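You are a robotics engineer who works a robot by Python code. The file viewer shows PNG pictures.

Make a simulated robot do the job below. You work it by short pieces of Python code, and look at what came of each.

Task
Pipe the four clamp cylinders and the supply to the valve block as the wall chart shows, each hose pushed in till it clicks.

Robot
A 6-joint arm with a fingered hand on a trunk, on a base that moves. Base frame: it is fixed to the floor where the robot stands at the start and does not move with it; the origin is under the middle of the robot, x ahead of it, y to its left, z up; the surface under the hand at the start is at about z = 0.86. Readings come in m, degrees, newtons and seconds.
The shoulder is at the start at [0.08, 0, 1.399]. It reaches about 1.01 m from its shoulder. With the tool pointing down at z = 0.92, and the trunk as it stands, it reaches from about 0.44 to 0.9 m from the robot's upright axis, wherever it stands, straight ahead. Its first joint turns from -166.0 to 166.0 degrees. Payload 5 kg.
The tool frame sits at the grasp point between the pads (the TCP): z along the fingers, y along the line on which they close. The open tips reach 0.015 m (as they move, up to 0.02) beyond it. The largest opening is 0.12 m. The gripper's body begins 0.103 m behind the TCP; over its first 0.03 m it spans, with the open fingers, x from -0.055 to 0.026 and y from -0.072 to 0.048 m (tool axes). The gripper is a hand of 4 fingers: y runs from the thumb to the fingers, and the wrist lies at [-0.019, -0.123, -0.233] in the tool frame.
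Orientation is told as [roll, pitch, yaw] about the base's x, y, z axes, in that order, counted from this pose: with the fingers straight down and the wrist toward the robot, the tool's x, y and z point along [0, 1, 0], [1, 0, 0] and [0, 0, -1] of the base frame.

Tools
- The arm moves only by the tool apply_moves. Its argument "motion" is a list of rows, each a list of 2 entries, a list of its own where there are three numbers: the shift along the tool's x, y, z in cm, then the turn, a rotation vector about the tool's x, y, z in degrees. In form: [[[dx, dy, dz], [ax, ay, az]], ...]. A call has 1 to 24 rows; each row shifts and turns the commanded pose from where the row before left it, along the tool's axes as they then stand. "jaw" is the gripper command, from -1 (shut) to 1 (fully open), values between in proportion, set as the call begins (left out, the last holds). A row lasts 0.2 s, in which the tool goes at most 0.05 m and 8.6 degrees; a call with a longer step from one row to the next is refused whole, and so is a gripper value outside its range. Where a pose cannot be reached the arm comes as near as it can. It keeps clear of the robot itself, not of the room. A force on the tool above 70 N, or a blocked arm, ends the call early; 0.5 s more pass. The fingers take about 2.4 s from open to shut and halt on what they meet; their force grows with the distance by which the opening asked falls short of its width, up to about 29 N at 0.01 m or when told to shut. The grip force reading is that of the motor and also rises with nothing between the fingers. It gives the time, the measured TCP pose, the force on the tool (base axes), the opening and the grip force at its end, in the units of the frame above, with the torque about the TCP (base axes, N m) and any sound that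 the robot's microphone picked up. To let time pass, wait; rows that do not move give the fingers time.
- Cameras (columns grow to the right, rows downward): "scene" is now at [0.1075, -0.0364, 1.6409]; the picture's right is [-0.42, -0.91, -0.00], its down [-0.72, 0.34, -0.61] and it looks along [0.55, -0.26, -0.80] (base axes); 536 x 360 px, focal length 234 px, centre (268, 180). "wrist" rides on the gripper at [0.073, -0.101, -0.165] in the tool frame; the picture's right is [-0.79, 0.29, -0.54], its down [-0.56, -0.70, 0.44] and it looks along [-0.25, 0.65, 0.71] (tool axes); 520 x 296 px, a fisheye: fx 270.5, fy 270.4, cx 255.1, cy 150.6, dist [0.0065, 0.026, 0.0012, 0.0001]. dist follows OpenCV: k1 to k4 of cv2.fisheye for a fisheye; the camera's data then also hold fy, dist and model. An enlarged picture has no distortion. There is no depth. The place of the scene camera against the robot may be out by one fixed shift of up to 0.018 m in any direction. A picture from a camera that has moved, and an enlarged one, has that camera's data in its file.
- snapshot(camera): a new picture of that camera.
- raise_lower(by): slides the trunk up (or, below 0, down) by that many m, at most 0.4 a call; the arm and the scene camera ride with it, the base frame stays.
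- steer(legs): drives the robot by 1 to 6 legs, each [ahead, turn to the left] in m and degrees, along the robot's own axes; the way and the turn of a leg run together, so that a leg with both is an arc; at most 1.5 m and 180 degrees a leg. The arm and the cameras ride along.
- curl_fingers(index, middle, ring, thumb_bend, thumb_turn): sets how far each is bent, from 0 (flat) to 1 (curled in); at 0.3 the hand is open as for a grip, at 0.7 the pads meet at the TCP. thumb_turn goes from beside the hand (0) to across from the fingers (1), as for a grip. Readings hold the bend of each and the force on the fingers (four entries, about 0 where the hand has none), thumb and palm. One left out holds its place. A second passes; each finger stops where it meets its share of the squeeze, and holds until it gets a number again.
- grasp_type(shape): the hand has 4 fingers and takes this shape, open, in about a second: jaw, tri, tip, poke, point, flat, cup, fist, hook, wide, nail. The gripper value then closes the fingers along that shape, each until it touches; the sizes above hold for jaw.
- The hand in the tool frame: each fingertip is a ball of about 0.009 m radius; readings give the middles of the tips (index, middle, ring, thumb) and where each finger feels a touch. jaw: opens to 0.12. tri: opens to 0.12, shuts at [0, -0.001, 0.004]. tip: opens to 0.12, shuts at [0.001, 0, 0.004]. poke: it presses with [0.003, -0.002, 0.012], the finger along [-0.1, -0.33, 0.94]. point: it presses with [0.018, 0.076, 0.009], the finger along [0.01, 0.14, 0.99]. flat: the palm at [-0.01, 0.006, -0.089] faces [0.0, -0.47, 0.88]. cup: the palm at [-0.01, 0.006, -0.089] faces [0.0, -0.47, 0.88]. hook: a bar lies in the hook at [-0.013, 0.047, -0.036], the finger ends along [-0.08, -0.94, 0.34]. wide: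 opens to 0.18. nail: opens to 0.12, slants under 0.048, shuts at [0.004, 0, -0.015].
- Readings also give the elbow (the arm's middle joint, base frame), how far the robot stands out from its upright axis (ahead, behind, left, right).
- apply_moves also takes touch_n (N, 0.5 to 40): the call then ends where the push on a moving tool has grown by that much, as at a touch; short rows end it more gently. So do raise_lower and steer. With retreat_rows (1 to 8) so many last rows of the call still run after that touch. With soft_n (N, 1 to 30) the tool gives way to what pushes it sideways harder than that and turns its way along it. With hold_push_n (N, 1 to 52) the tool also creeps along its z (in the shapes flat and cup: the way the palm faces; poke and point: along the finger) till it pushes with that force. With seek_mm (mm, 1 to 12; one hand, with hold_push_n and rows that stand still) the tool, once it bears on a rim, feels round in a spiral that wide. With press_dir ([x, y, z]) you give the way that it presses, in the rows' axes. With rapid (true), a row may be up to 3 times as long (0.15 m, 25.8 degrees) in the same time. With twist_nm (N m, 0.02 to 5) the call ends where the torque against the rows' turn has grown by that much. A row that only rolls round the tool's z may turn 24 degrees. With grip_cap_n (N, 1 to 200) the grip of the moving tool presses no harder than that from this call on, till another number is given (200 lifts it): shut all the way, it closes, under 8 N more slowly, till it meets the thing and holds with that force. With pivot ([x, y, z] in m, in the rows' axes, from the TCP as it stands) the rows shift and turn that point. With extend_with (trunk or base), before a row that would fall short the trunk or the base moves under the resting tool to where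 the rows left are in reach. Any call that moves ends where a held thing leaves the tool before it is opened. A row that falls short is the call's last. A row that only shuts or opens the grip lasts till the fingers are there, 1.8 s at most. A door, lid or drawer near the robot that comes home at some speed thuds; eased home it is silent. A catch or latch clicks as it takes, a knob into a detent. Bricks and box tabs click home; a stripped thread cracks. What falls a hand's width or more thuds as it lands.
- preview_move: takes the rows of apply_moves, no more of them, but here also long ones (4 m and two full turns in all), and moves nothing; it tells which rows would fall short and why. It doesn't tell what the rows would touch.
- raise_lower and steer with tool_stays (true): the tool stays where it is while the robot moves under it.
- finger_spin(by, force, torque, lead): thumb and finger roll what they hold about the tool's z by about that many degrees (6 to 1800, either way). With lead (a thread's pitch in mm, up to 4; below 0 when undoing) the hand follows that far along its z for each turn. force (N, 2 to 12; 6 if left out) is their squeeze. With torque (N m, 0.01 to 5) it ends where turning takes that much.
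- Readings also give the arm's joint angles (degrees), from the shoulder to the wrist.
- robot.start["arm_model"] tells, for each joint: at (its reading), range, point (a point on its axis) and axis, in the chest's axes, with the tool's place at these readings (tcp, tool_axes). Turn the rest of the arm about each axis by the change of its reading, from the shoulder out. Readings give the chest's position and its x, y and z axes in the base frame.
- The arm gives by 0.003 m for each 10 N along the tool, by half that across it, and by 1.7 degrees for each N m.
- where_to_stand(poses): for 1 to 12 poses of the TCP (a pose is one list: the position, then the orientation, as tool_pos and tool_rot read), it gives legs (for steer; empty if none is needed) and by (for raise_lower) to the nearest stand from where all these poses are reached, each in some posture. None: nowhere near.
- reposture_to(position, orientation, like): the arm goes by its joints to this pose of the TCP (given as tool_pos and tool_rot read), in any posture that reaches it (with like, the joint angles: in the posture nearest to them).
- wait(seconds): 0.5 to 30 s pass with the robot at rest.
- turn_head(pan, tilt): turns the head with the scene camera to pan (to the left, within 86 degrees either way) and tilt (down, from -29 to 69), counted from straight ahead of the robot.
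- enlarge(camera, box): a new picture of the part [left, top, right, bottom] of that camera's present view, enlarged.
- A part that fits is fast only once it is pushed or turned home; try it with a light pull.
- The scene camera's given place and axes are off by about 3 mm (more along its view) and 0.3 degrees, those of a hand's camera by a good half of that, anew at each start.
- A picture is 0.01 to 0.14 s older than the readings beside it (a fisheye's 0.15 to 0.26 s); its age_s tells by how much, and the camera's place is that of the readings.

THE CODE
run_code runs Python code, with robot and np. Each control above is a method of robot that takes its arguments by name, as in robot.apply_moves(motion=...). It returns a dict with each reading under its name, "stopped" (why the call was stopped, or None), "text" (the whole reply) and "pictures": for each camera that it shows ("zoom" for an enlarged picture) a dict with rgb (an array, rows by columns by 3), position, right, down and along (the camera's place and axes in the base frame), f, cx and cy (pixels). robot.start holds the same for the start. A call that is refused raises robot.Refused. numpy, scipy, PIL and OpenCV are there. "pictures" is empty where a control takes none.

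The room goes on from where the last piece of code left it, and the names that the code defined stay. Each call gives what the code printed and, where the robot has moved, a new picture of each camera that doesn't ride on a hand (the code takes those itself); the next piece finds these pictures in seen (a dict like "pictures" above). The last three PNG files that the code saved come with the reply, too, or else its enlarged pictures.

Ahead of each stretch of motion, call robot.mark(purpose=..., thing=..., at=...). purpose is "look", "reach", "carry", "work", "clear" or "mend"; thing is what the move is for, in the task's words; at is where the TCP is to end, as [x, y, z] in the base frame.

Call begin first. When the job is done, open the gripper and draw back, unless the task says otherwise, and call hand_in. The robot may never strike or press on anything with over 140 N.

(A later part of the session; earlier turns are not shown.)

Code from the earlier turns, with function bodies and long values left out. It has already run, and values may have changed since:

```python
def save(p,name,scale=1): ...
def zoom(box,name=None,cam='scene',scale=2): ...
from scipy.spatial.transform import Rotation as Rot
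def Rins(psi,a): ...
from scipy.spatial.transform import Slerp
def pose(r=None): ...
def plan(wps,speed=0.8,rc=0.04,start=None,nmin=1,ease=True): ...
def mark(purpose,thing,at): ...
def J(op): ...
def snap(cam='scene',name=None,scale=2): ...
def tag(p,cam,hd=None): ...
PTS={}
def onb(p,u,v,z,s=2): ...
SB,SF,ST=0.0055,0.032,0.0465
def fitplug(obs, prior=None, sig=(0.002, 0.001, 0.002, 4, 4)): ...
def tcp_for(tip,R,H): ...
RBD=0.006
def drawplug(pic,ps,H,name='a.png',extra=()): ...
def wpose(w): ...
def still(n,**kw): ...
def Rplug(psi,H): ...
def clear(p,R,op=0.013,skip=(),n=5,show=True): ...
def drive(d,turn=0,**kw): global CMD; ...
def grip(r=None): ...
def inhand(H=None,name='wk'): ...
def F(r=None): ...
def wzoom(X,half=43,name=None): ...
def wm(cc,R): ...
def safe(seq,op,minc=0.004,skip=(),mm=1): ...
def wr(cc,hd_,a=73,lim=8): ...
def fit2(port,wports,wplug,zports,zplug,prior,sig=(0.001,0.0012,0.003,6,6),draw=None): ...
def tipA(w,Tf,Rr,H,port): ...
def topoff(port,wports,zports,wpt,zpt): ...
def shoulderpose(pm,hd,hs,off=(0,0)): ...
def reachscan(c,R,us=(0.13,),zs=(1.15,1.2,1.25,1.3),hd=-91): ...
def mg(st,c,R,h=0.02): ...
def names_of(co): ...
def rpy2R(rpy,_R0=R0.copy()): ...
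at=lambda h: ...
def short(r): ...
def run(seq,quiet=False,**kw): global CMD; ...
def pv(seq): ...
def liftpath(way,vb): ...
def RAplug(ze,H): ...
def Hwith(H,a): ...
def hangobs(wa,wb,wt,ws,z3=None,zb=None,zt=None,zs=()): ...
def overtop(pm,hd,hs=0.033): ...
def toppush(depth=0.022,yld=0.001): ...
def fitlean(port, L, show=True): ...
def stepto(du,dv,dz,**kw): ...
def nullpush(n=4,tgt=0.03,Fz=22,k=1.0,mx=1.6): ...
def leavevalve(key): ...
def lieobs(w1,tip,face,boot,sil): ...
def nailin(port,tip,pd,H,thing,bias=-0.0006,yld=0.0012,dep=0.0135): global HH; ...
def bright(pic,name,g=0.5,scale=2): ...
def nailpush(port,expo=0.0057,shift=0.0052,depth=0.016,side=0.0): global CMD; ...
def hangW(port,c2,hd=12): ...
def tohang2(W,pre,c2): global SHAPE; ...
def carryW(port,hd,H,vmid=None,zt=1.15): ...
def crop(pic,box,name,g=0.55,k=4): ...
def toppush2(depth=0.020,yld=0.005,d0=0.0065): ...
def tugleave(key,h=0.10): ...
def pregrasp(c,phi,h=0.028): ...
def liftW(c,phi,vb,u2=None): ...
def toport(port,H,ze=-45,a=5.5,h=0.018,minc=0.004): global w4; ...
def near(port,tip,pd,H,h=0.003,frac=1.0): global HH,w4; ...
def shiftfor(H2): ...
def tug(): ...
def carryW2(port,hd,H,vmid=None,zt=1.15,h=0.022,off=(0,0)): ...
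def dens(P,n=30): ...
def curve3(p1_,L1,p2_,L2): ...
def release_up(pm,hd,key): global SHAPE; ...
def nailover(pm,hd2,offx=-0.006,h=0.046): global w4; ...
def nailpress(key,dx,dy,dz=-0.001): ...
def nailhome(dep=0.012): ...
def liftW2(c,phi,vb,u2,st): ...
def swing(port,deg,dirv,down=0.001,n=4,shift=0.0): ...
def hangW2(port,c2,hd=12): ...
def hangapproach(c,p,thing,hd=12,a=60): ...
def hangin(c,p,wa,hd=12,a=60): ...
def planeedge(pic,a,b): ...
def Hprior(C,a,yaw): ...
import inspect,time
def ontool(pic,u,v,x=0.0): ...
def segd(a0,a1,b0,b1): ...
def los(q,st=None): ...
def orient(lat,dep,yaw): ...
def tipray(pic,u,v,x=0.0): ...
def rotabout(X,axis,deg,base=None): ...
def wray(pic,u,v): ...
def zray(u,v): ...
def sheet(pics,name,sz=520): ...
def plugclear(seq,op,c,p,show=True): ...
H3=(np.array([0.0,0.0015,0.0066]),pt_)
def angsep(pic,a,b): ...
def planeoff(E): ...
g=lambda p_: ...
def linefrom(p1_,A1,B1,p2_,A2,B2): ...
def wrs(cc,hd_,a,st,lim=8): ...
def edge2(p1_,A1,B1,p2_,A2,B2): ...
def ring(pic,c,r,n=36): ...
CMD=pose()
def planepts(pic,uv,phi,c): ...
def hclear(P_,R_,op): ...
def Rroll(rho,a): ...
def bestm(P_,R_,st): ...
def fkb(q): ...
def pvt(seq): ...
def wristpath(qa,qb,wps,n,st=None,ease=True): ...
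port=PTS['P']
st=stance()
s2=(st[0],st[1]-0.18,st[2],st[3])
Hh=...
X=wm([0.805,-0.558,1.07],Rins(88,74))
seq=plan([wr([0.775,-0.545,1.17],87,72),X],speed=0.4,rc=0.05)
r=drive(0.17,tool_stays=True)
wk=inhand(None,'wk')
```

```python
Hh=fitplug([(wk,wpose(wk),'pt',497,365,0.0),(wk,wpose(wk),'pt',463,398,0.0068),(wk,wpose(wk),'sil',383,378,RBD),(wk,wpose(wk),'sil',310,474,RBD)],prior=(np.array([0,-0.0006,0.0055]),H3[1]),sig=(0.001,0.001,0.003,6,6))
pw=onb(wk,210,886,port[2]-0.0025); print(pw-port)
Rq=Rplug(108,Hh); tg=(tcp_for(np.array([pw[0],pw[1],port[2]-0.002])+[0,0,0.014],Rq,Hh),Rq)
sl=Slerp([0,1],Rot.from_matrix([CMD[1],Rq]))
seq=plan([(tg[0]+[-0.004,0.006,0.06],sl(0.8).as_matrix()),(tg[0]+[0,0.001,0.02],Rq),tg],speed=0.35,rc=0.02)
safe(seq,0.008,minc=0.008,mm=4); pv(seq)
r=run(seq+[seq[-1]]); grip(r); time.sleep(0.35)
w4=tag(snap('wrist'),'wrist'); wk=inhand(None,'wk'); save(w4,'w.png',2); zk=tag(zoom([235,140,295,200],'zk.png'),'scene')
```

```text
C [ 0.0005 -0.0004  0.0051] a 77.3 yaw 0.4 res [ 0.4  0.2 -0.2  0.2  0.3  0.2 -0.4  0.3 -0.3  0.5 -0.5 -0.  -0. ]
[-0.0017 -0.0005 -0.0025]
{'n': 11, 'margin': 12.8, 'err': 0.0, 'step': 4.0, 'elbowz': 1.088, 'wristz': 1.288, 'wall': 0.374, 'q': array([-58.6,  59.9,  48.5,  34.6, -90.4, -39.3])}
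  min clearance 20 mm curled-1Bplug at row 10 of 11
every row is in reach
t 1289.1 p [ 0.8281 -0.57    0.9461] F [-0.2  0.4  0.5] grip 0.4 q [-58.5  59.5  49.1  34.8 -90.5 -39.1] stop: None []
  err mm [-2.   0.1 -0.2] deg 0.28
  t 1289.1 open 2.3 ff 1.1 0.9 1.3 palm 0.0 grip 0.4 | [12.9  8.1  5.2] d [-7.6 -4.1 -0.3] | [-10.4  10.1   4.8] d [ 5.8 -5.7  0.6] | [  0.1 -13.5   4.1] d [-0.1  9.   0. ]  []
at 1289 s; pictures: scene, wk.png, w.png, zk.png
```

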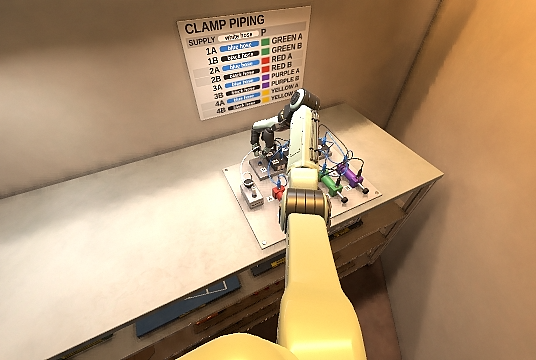

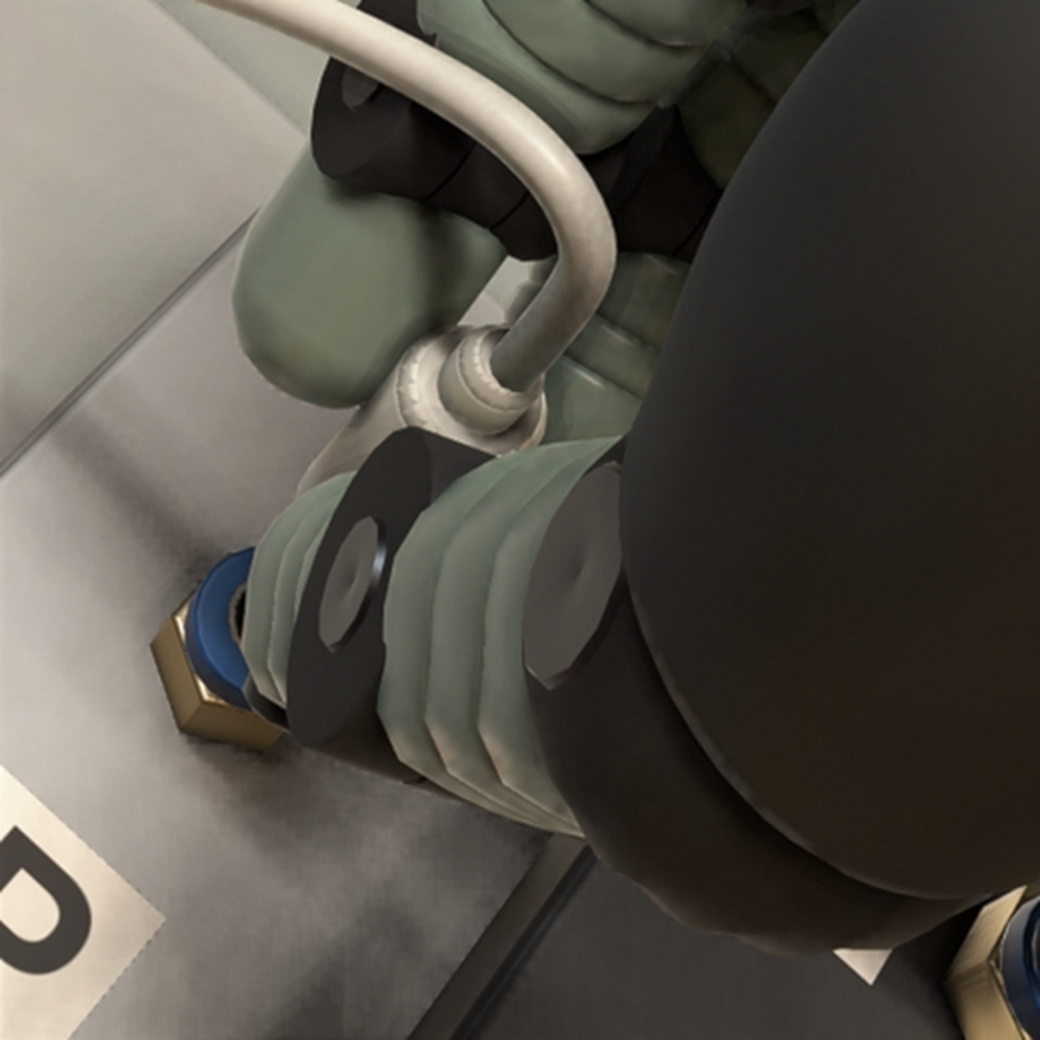

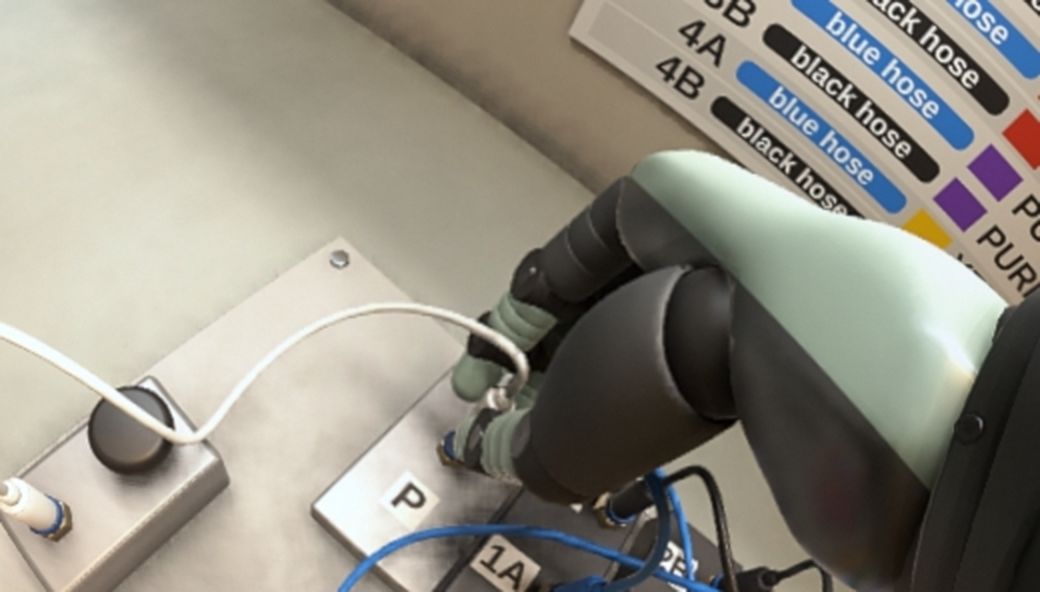

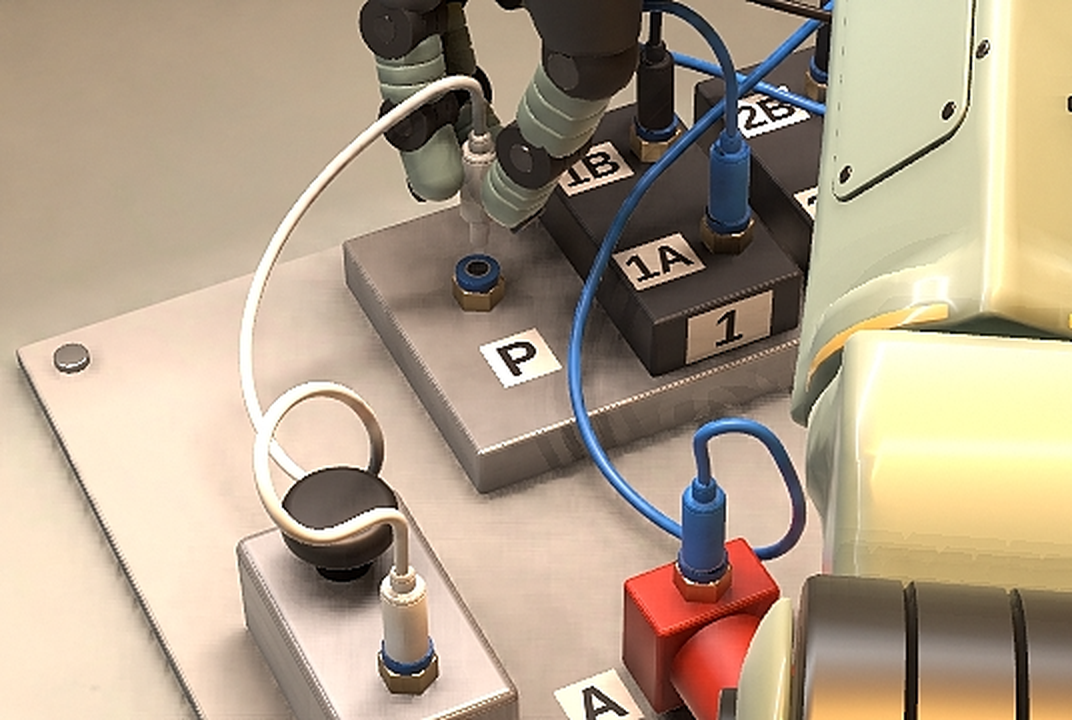

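```python
zk2=tag(zoom([250,146,280,176]),'scene'); crop(zk2,[250,60,560,480],'c1.png',0.7,2)
wa=wzoom(PTS['1Btop']-[0,0,0.015],30); wb=wzoom(PTS['screwBL'],30); wc=wzoom(PTS['Stop']-[0,0,0.01],30)
sheet([wa,wb,wc],'w.png')
crop(wk,[130,300,600,780],'c2.png',0.8,2)
```

```text
at 1289 s; pictures: c1.png, w.png, c2.png
```

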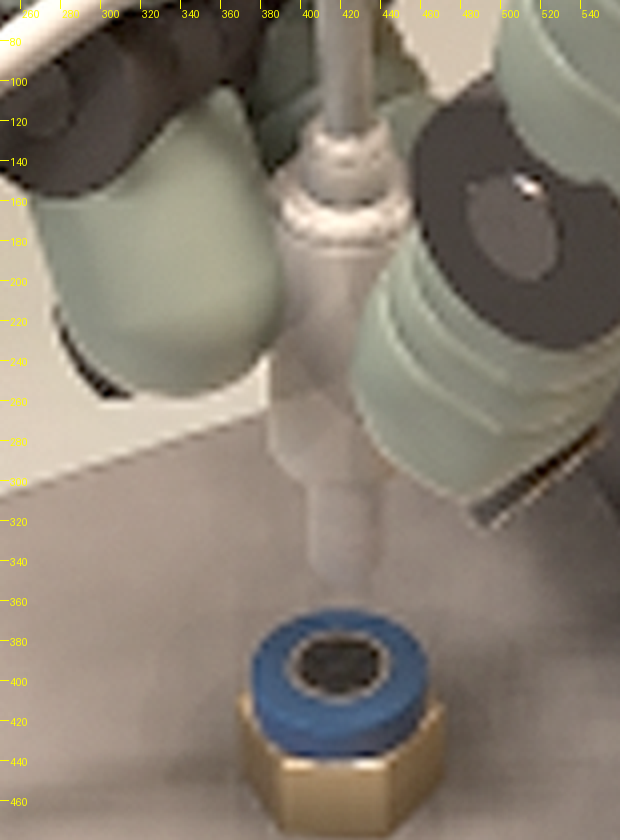

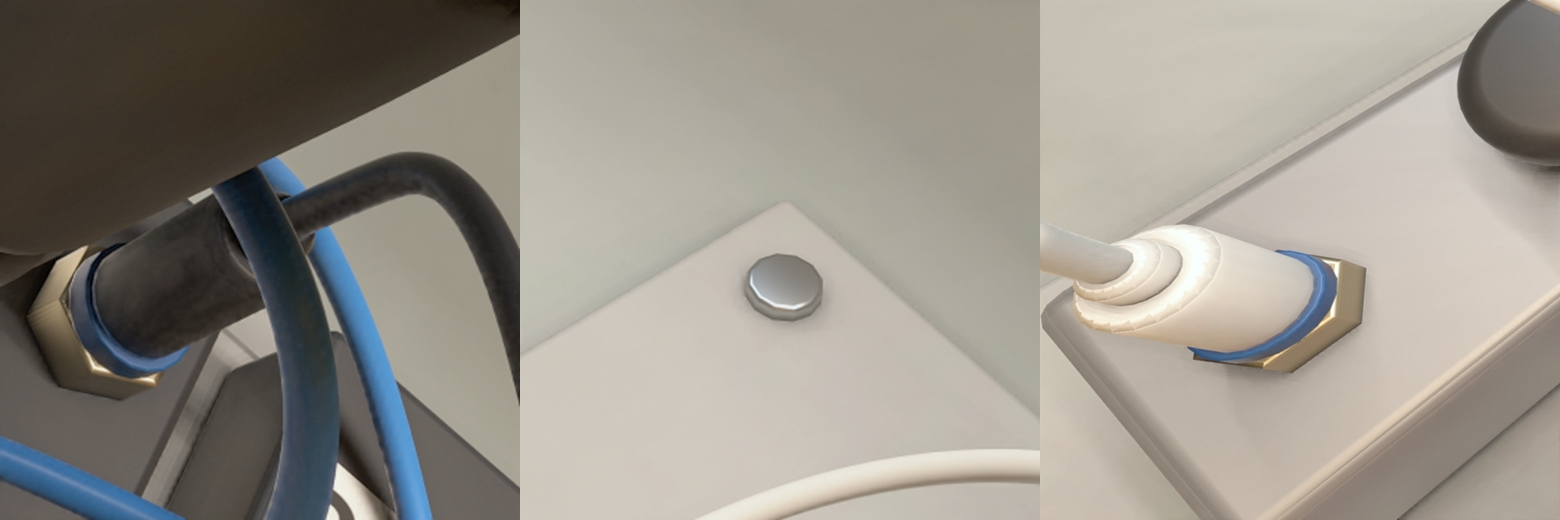

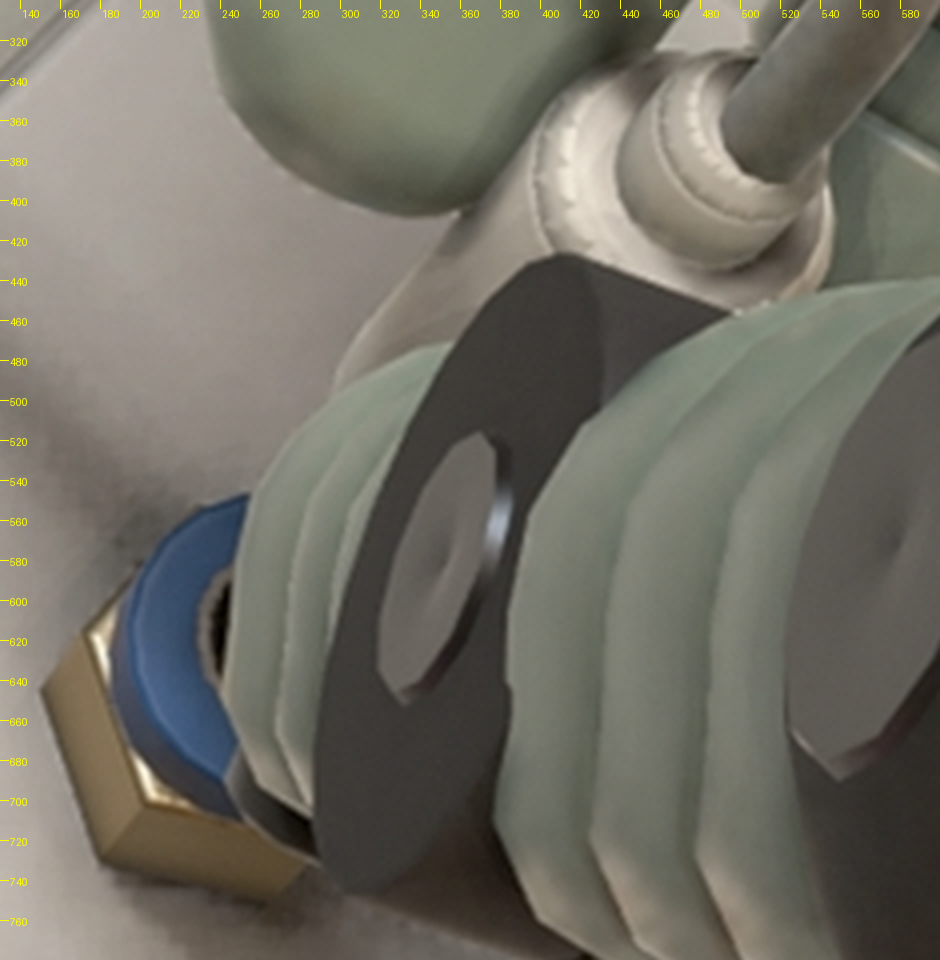

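```python
wports=[(wk,'P',271.5,620),(wb,'screwBL',2*(784-520),2*282),(wc,'Stop',2*(1110-1040),2*269),(wa,'1B',2*143,2*300)]
wpl=[(wk,'pt',510,362,0.0),(wk,'pt',472,396,0.0068),(wk,'sil',385,376,RBD),(wk,'sil',345,423,RBD),(wk,'sil',314,460,RBD)]
zports=[(zk2,'P',419.5,392),(zk,'1Atop',730,138),(zk,'Stop',403,576),(zk,'screwBL',71,355)]
zpl=[(zk2,'pt',421,347,ST-0.0005),(zk2,'pt',423,120,0.0),(zk2,'pt',421,282,SF-0.0003),(zk2,'sil',384,270,RBD),(zk2,'sil',386,175,RBD),(zk2,'sil',404,320,0.00285),(zk2,'sil',440,320,0.00285)]
H,tip,pd=fit2(port,wports,wpl,zports,zpl,Hh,sig=(0.001,0.0012,0.003,6,6),draw=zk2)
drawplug(wk,wpose(wk),H,'wko.png')
```

```text
cam shift mm [2.2 0.1 3.9] sd [1.2 1.2 0.6] rot deg [-0.03  0.17 -0.09] res [0.5 0.3 0.2 0.2]
cam shift mm [1.8 0.8 4.5] sd [1.1 1.2 1.4] rot deg [-0.05  0.33  0.09] res [0.5 0.8 0.9 0.7]
C [ 0.0004 -0.0002  0.0058] a 80.5 yaw -1.4 maxres 1.0 tip-port [-3.1  0.7 12.6] sd [0.6 0.3 0.5] dir [-0.0499  0.048  -0.9976]
at 1289 s; pictures: zko.png, wko.png
```

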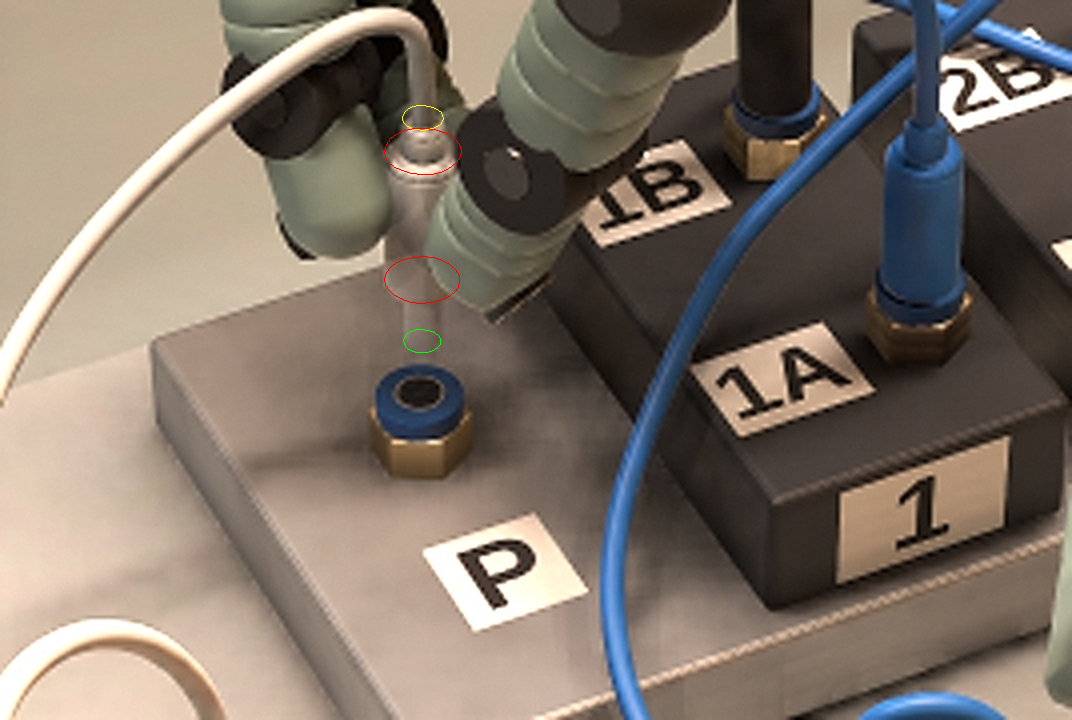

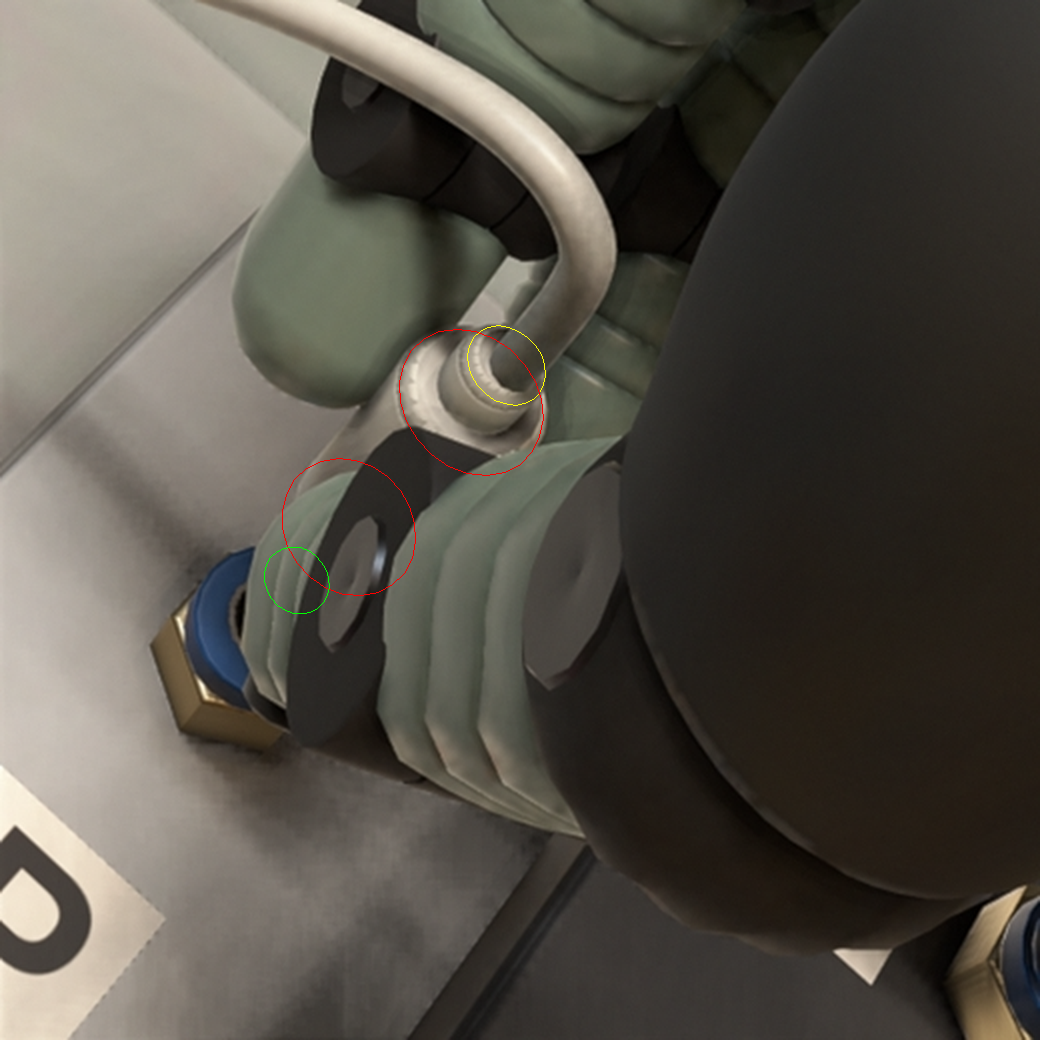

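```python
r=near(port,tip,pd,H,h=0.003,frac=0.8)
wk=inhand(None,'wk'); wa=wzoom(PTS['1Btop']-[0,0,0.015],30); wb=wzoom(PTS['screwBL'],30); wc=wzoom(PTS['Stop']-[0,0,0.01],30)
sheet([wa,wb,wc],'w.png')
zk=tag(zoom([235,140,295,200]),'scene'); zk2=tag(zoom([250,146,280,176]),'scene'); crop(zk2,[300,100,560,490],'c1.png',0.7,2)
crop(wk,[130,300,600,780],'c2.png',0.8,2)
```

```text
{'n': 2, 'margin': 25.1, 'err': 0.0, 'step': 2.1, 'elbowz': 1.081, 'wristz': 1.165, 'wall': 0.379, 'q': array([-58.9,  57.1,  52.8,  33.9, -89. , -40.1])}
  min clearance 16 mm curled-1Bplug at row 1 of 2
t 1290.0 p [ 0.83   -0.5701  0.9364] F [-0.7 -0.2  0.3] grip 0.2 q [-58.9  57.   53.   33.8 -89.2 -39.8] stop: None []
  err mm [-1.8 -0.7 -0.4] deg 0.23
  t 1290.0 open 2.3 ff 1.2 0.9 1.3 palm 0.0 grip 0.2 | [12.9  8.1  5.2] d [-7.7 -4.5 -1.8] | [-10.4  10.1   4.8] d [ 5.8 -5.5  0.5] | [  0.1 -13.5   4.1] d [0.2 8.1 0.1]  []
at 1290 s; pictures: scene, w.png, c1.png, c2.png
```

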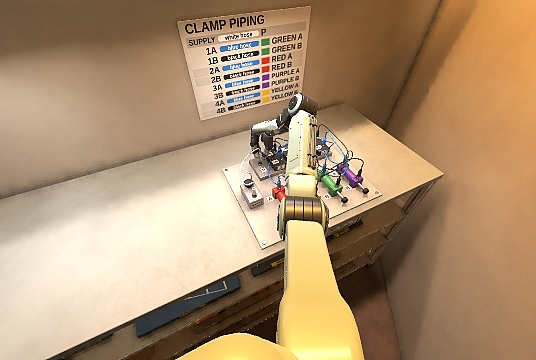

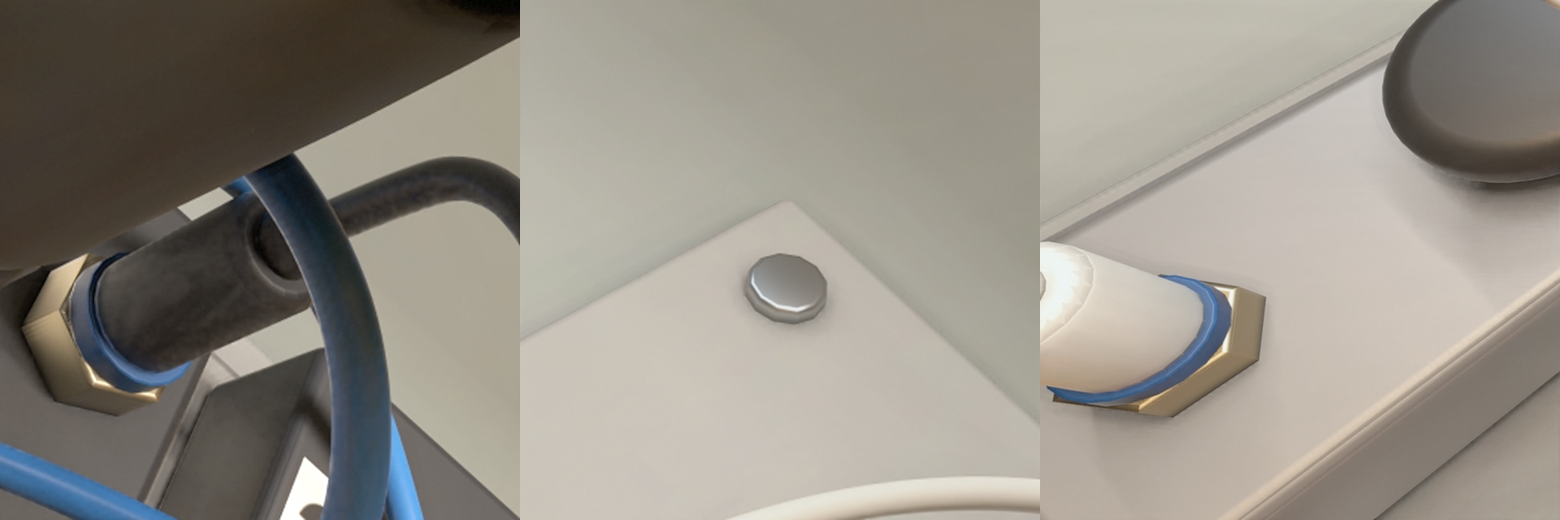

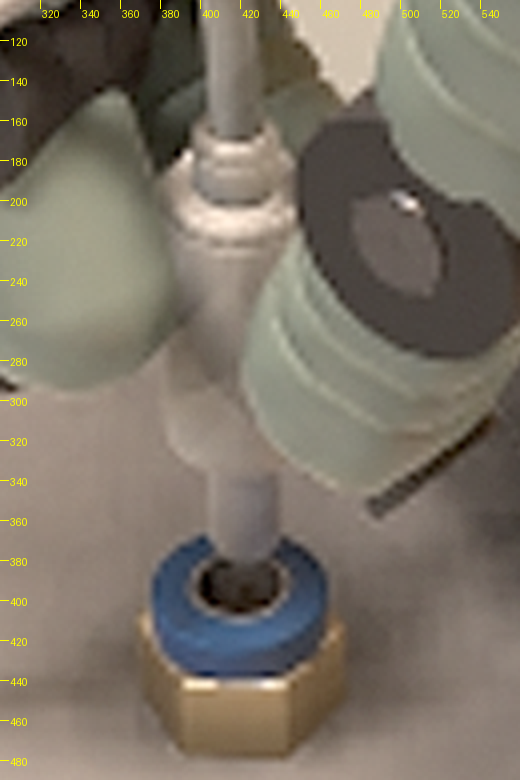

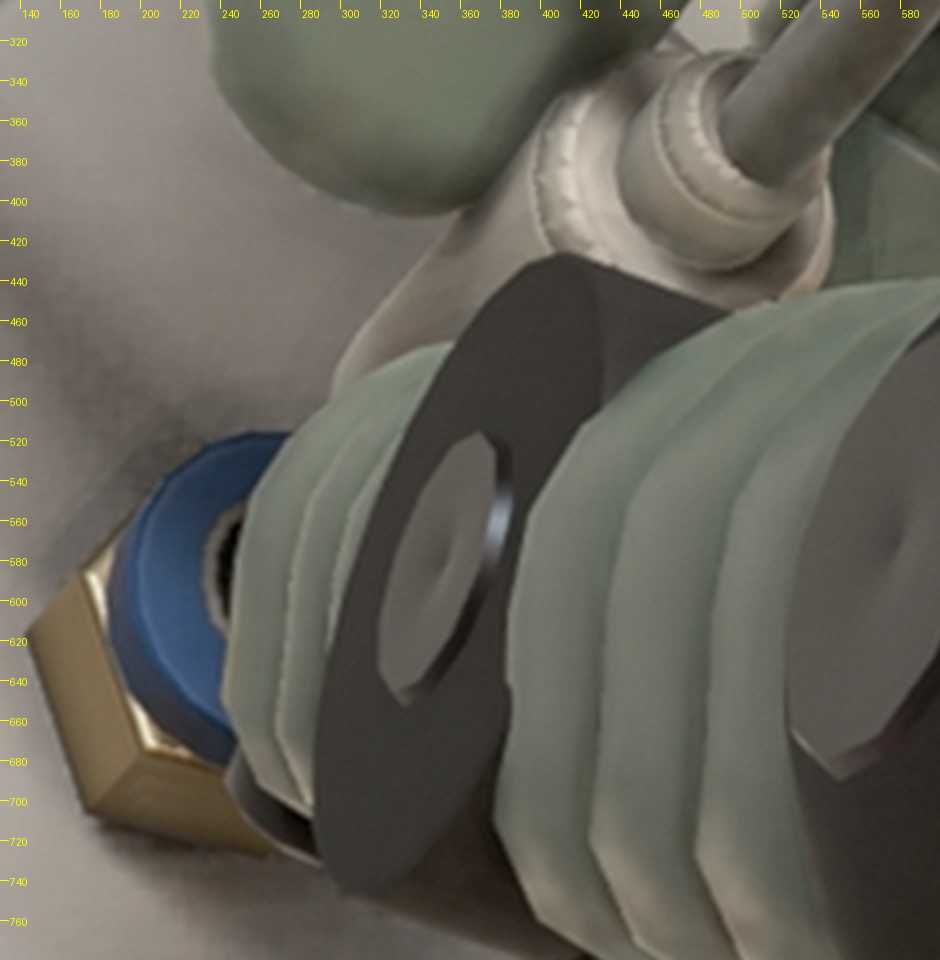

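```python
wports=[(wk,'P',275.5,592.5),(wb,'screwBL',2*(786-520),2*282),(wc,'S',2*(1130-1040),2*336),(wa,'1B',2*148,2*312)]
wpl=[(wk,'pt',510,363,0.0),(wk,'pt',472,397,0.0068),(wk,'sil',385,376,RBD),(wk,'sil',345,423,RBD),(wk,'sil',314,460,RBD)]
zports=[(zk2,'P',420,392.5),(zk,'1Atop',730,138),(zk,'Stop',403,576),(zk,'screwBL',71,355)]
zpl=[(zk2,'pt',422.5,369,ST-0.0005),(zk2,'pt',417,160,0.0),(zk2,'pt',420.5,314,SF-0.0003),(zk2,'sil',382,305,RBD),(zk2,'sil',381,215,RBD),(zk2,'sil',404,355,0.00285),(zk2,'sil',440.5,355,0.00285)]
H2_,tip,pd=fit2(port,wports,wpl,zports,zpl,H,sig=(0.0007,0.0007,0.0012,3,3),draw=zk2)
drawplug(wk,wpose(wk),H2_,'wko.png')
```

```text
cam shift mm [2.9 0.7 1. ] sd [1.3 1.2 0.6] rot deg [0.02 0.03 0.05] res [0.5 0.2 0.1 0.2]
cam shift mm [1.7 0.7 4.5] sd [1.1 1.2 1.4] rot deg [-0.05  0.33  0.09] res [0.5 0.8 0.9 0.7]
C [ 0.0008 -0.0004  0.0039] a 78.9 yaw 0.2 maxres 1.7 tip-port [ 0.9 -1.   3. ] sd [0.6 0.3 0.5] dir [ 0.0225 -0.0072 -0.9997]
at 1290 s; pictures: zko.png, wko.png
```

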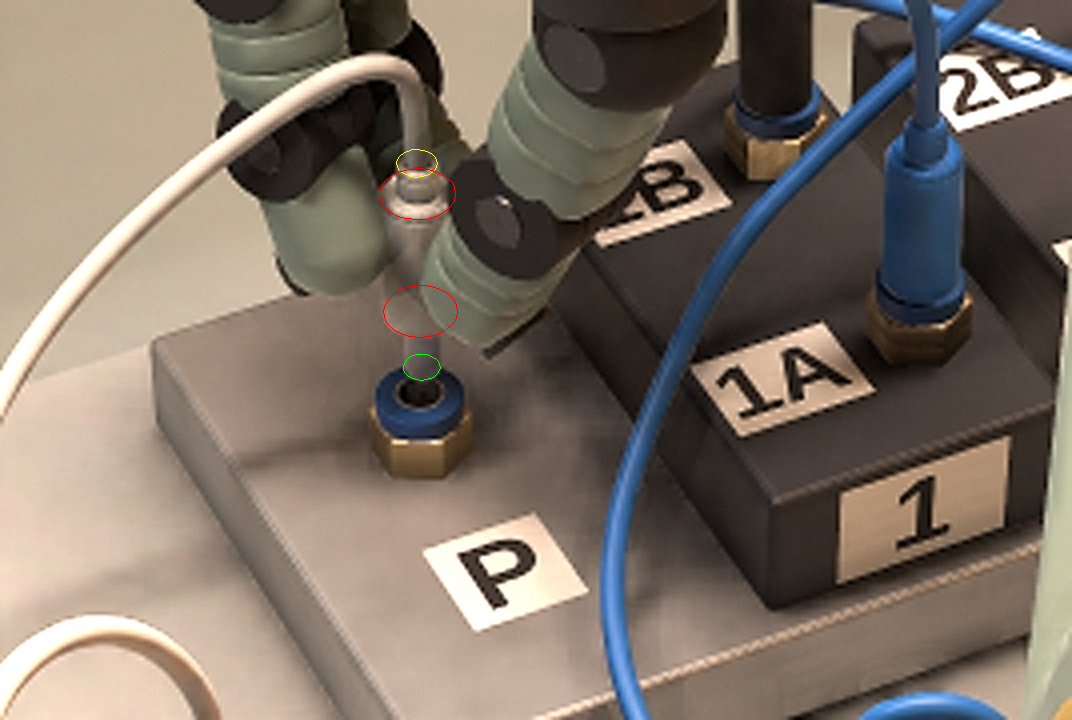

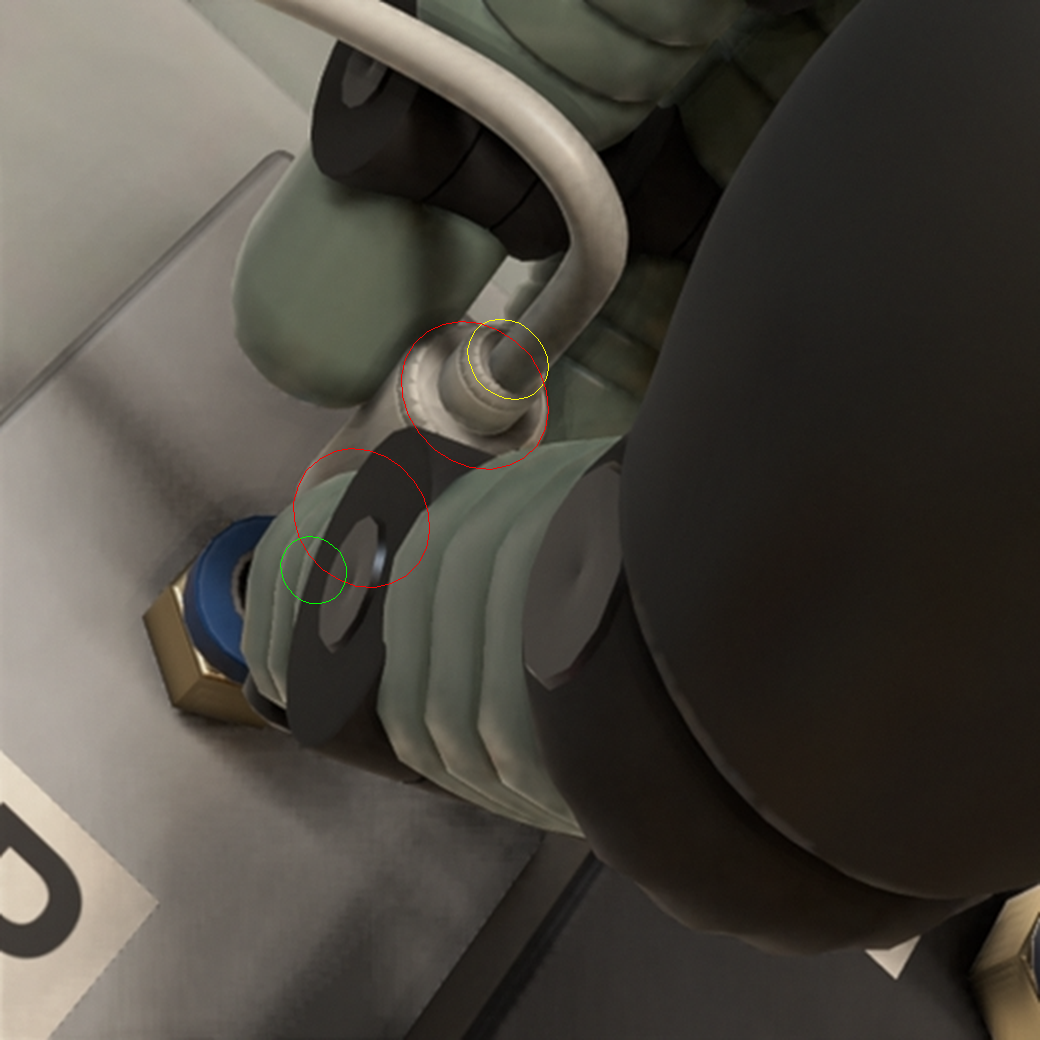

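```python
H=(np.array([0.0006,-0.0003,0.005]),H2_[1])
mark('work','white hose end into port P',CMD[0]+[0,0,-0.014])
p0=CMD[0]+np.array([-0.0006,0.0008,0]); R=CMD[1]; za=pose()[0][2]
seq=[(p0+[0,0,-d],R) for d in (0.0005,0.002,0.0035,0.005,0.0065,0.008,0.008)]
safe(seq,0.008,minc=0.003)
r=run(seq,touch_n=4); grip(r); print('desc',za-pose()[0][2]); time.sleep(0.3)
wk=inhand(H,'wk'); zk2=tag(zoom([250,146,280,176]),'scene'); crop(zk2,[300,100,560,490],'c1.png',0.7,2)
```

```text
{'n': 7, 'margin': 25.9, 'err': 0.0, 'step': 0.2, 'elbowz': 1.078, 'wristz': 1.16, 'wall': 0.381, 'q': array([-58.9,  56.5,  52.7,  33.9, -88.4, -40.5])}
  min clearance 12 mm curled-1Bplug at row 5 of 7
t 1291.6 p [ 0.8304 -0.5669  0.9285] F [ 0.7 -0.2  2.6] grip 0.7 q [-58.9  56.4  52.9  33.8 -88.6 -40.2] stop: None []
  err mm [-0.9  1.8 -0.3] deg 0.30
  t 1291.6 open 2.2 ff 1.4 1.3 1.4 palm 0.1 grip 0.7 | [12.9  8.1  5.2] d [-8.1 -4.  -1.6] | [-10.4  10.1   4.8] d [ 5.  -4.5  0.6] | [  0.1 -13.5   4.1] d [-0.7  7.4 -0.1]  []
desc 0.007900000000000018
at 1292 s; pictures: scene, wk.png, wko.png, c1.png
```

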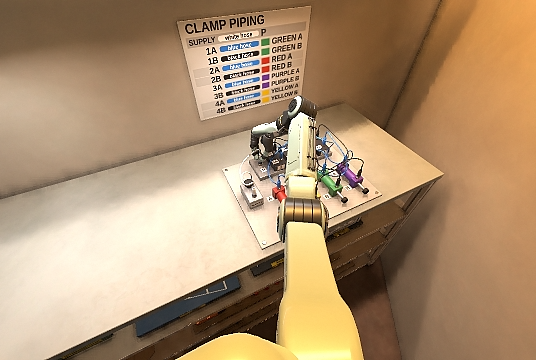

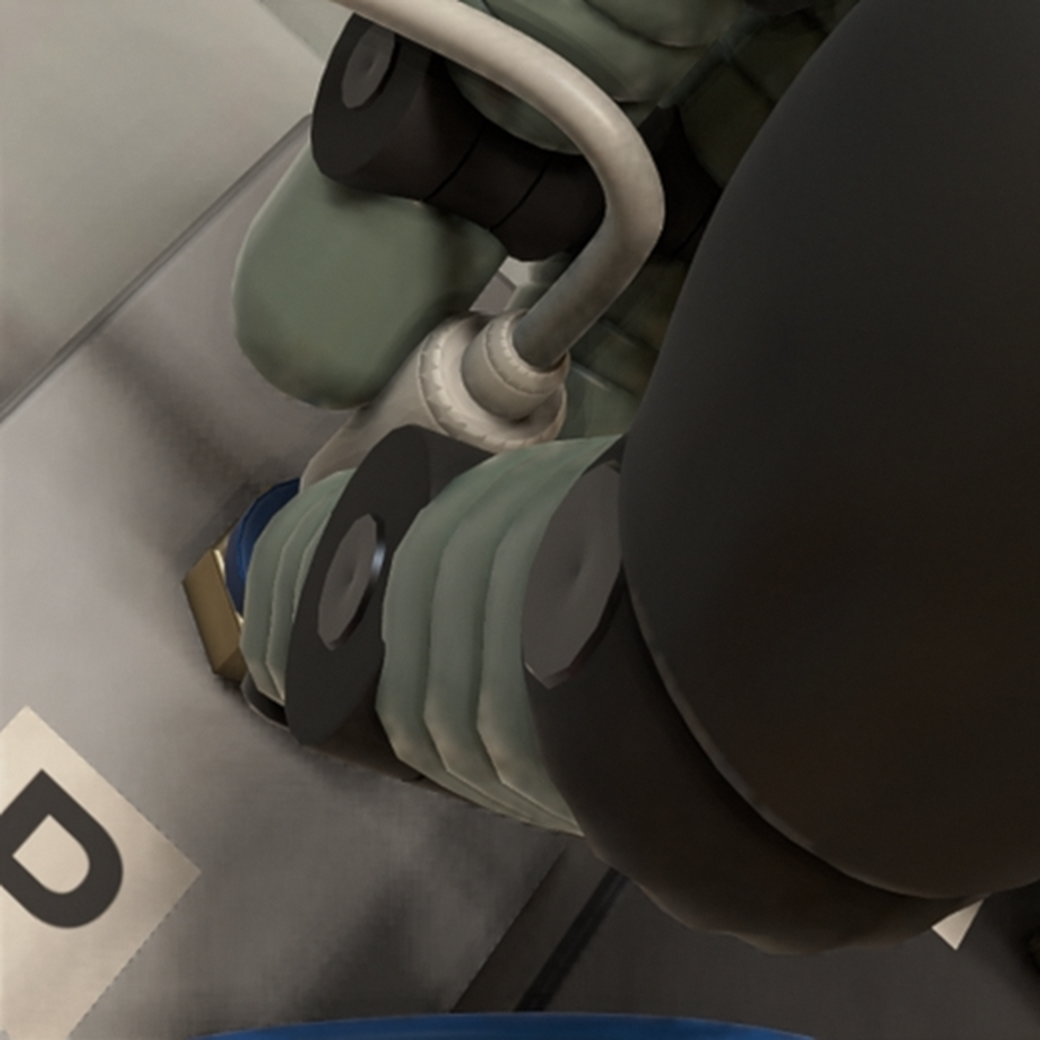

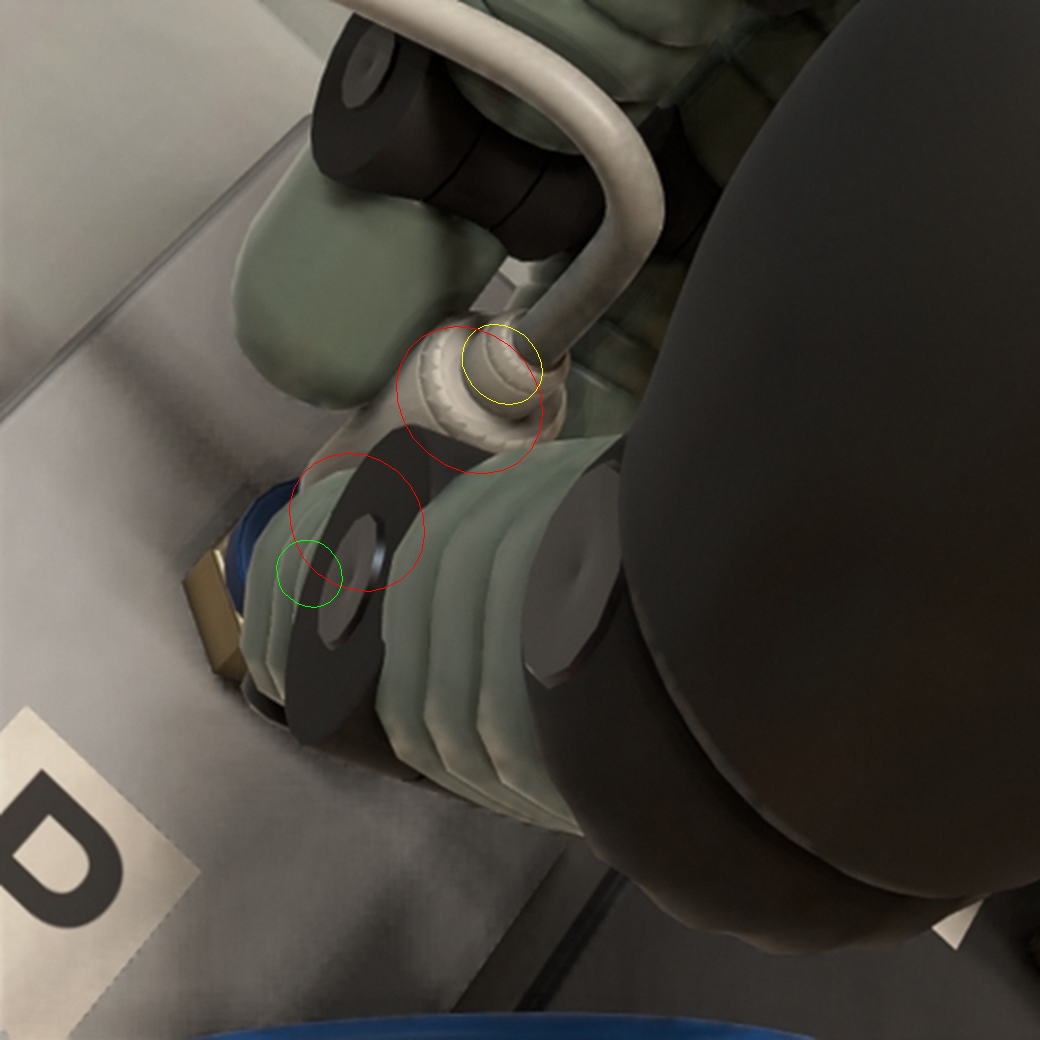

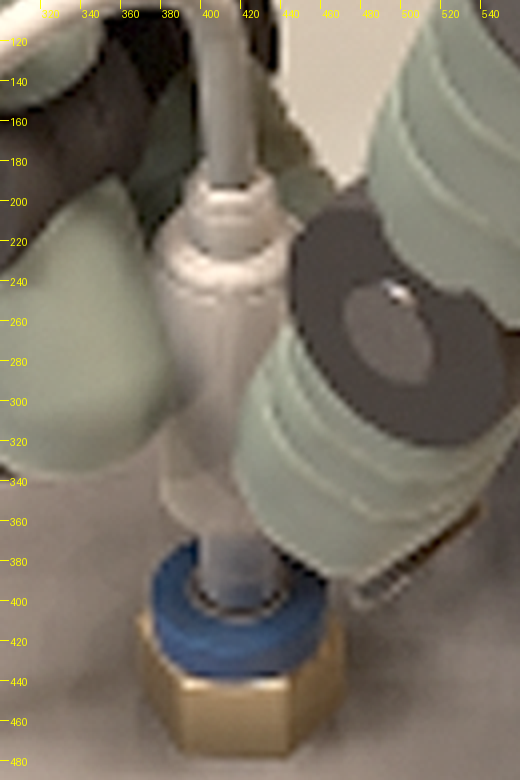

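```python
p0=CMD[0]+np.array([0,-0.0006,0]); R=CMD[1]; za=pose()[0][2]
seq=[(p0+[0,0,-d],R) for d in (0,0,0,0.0015,0.003,0.0045,0.006,0.0075,0.009,0.009)]
r=run(seq,jaw=-1,grip_cap_n=9,touch_n=9); grip(r); print('desc',za-pose()[0][2])
r=still(2,jaw=J(0.005)); grip(r); print(F(r),za-pose()[0][2],pose()[0]-CMD[0])
time.sleep(0.3)
wk=inhand(None,'wk'); zk2=tag(zoom([250,146,280,176]),'scene'); crop(zk2,[300,100,560,490],'c1.png',0.7,2)
```

```text
t 1294.1 p [ 0.8295 -0.5673  0.9238] F [-1.8  0.1  7.1] grip 8.8 q [-58.9  56.4  51.9  33.9 -87.7 -40.7] stop: None []
  err mm [-1.8  1.9  4. ] deg 0.27
  t 1294.1 open 2.3 ff 6.3 5.0 9.5 palm 0.0 grip 8.8 | [10.9  5.3  5. ] d [-6.3 -2.4 -0.5] | [-11.4   7.7   4.5] d [ 6.3 -3.6  1.3] | [  0.1 -11.8   2.7] d [-0.2  6.4  1.1]  []
desc 0.0047000000000000375
  t 1295.9 open 3.8 ff 0.0 0.2 1.0 palm 0.1 grip 0.1 | [12.2 11.2  4.9] | [-11.8  11.8   4.4] | [  0.4 -14.2   4.2] d [-0.3  9.4  0.6]  []
[-1.4  0.4  0.8] 0.0043999999999999595 [-0.0015  0.0017  0.0043]
at 1296 s; pictures: scene, wk.png, c1.png
```

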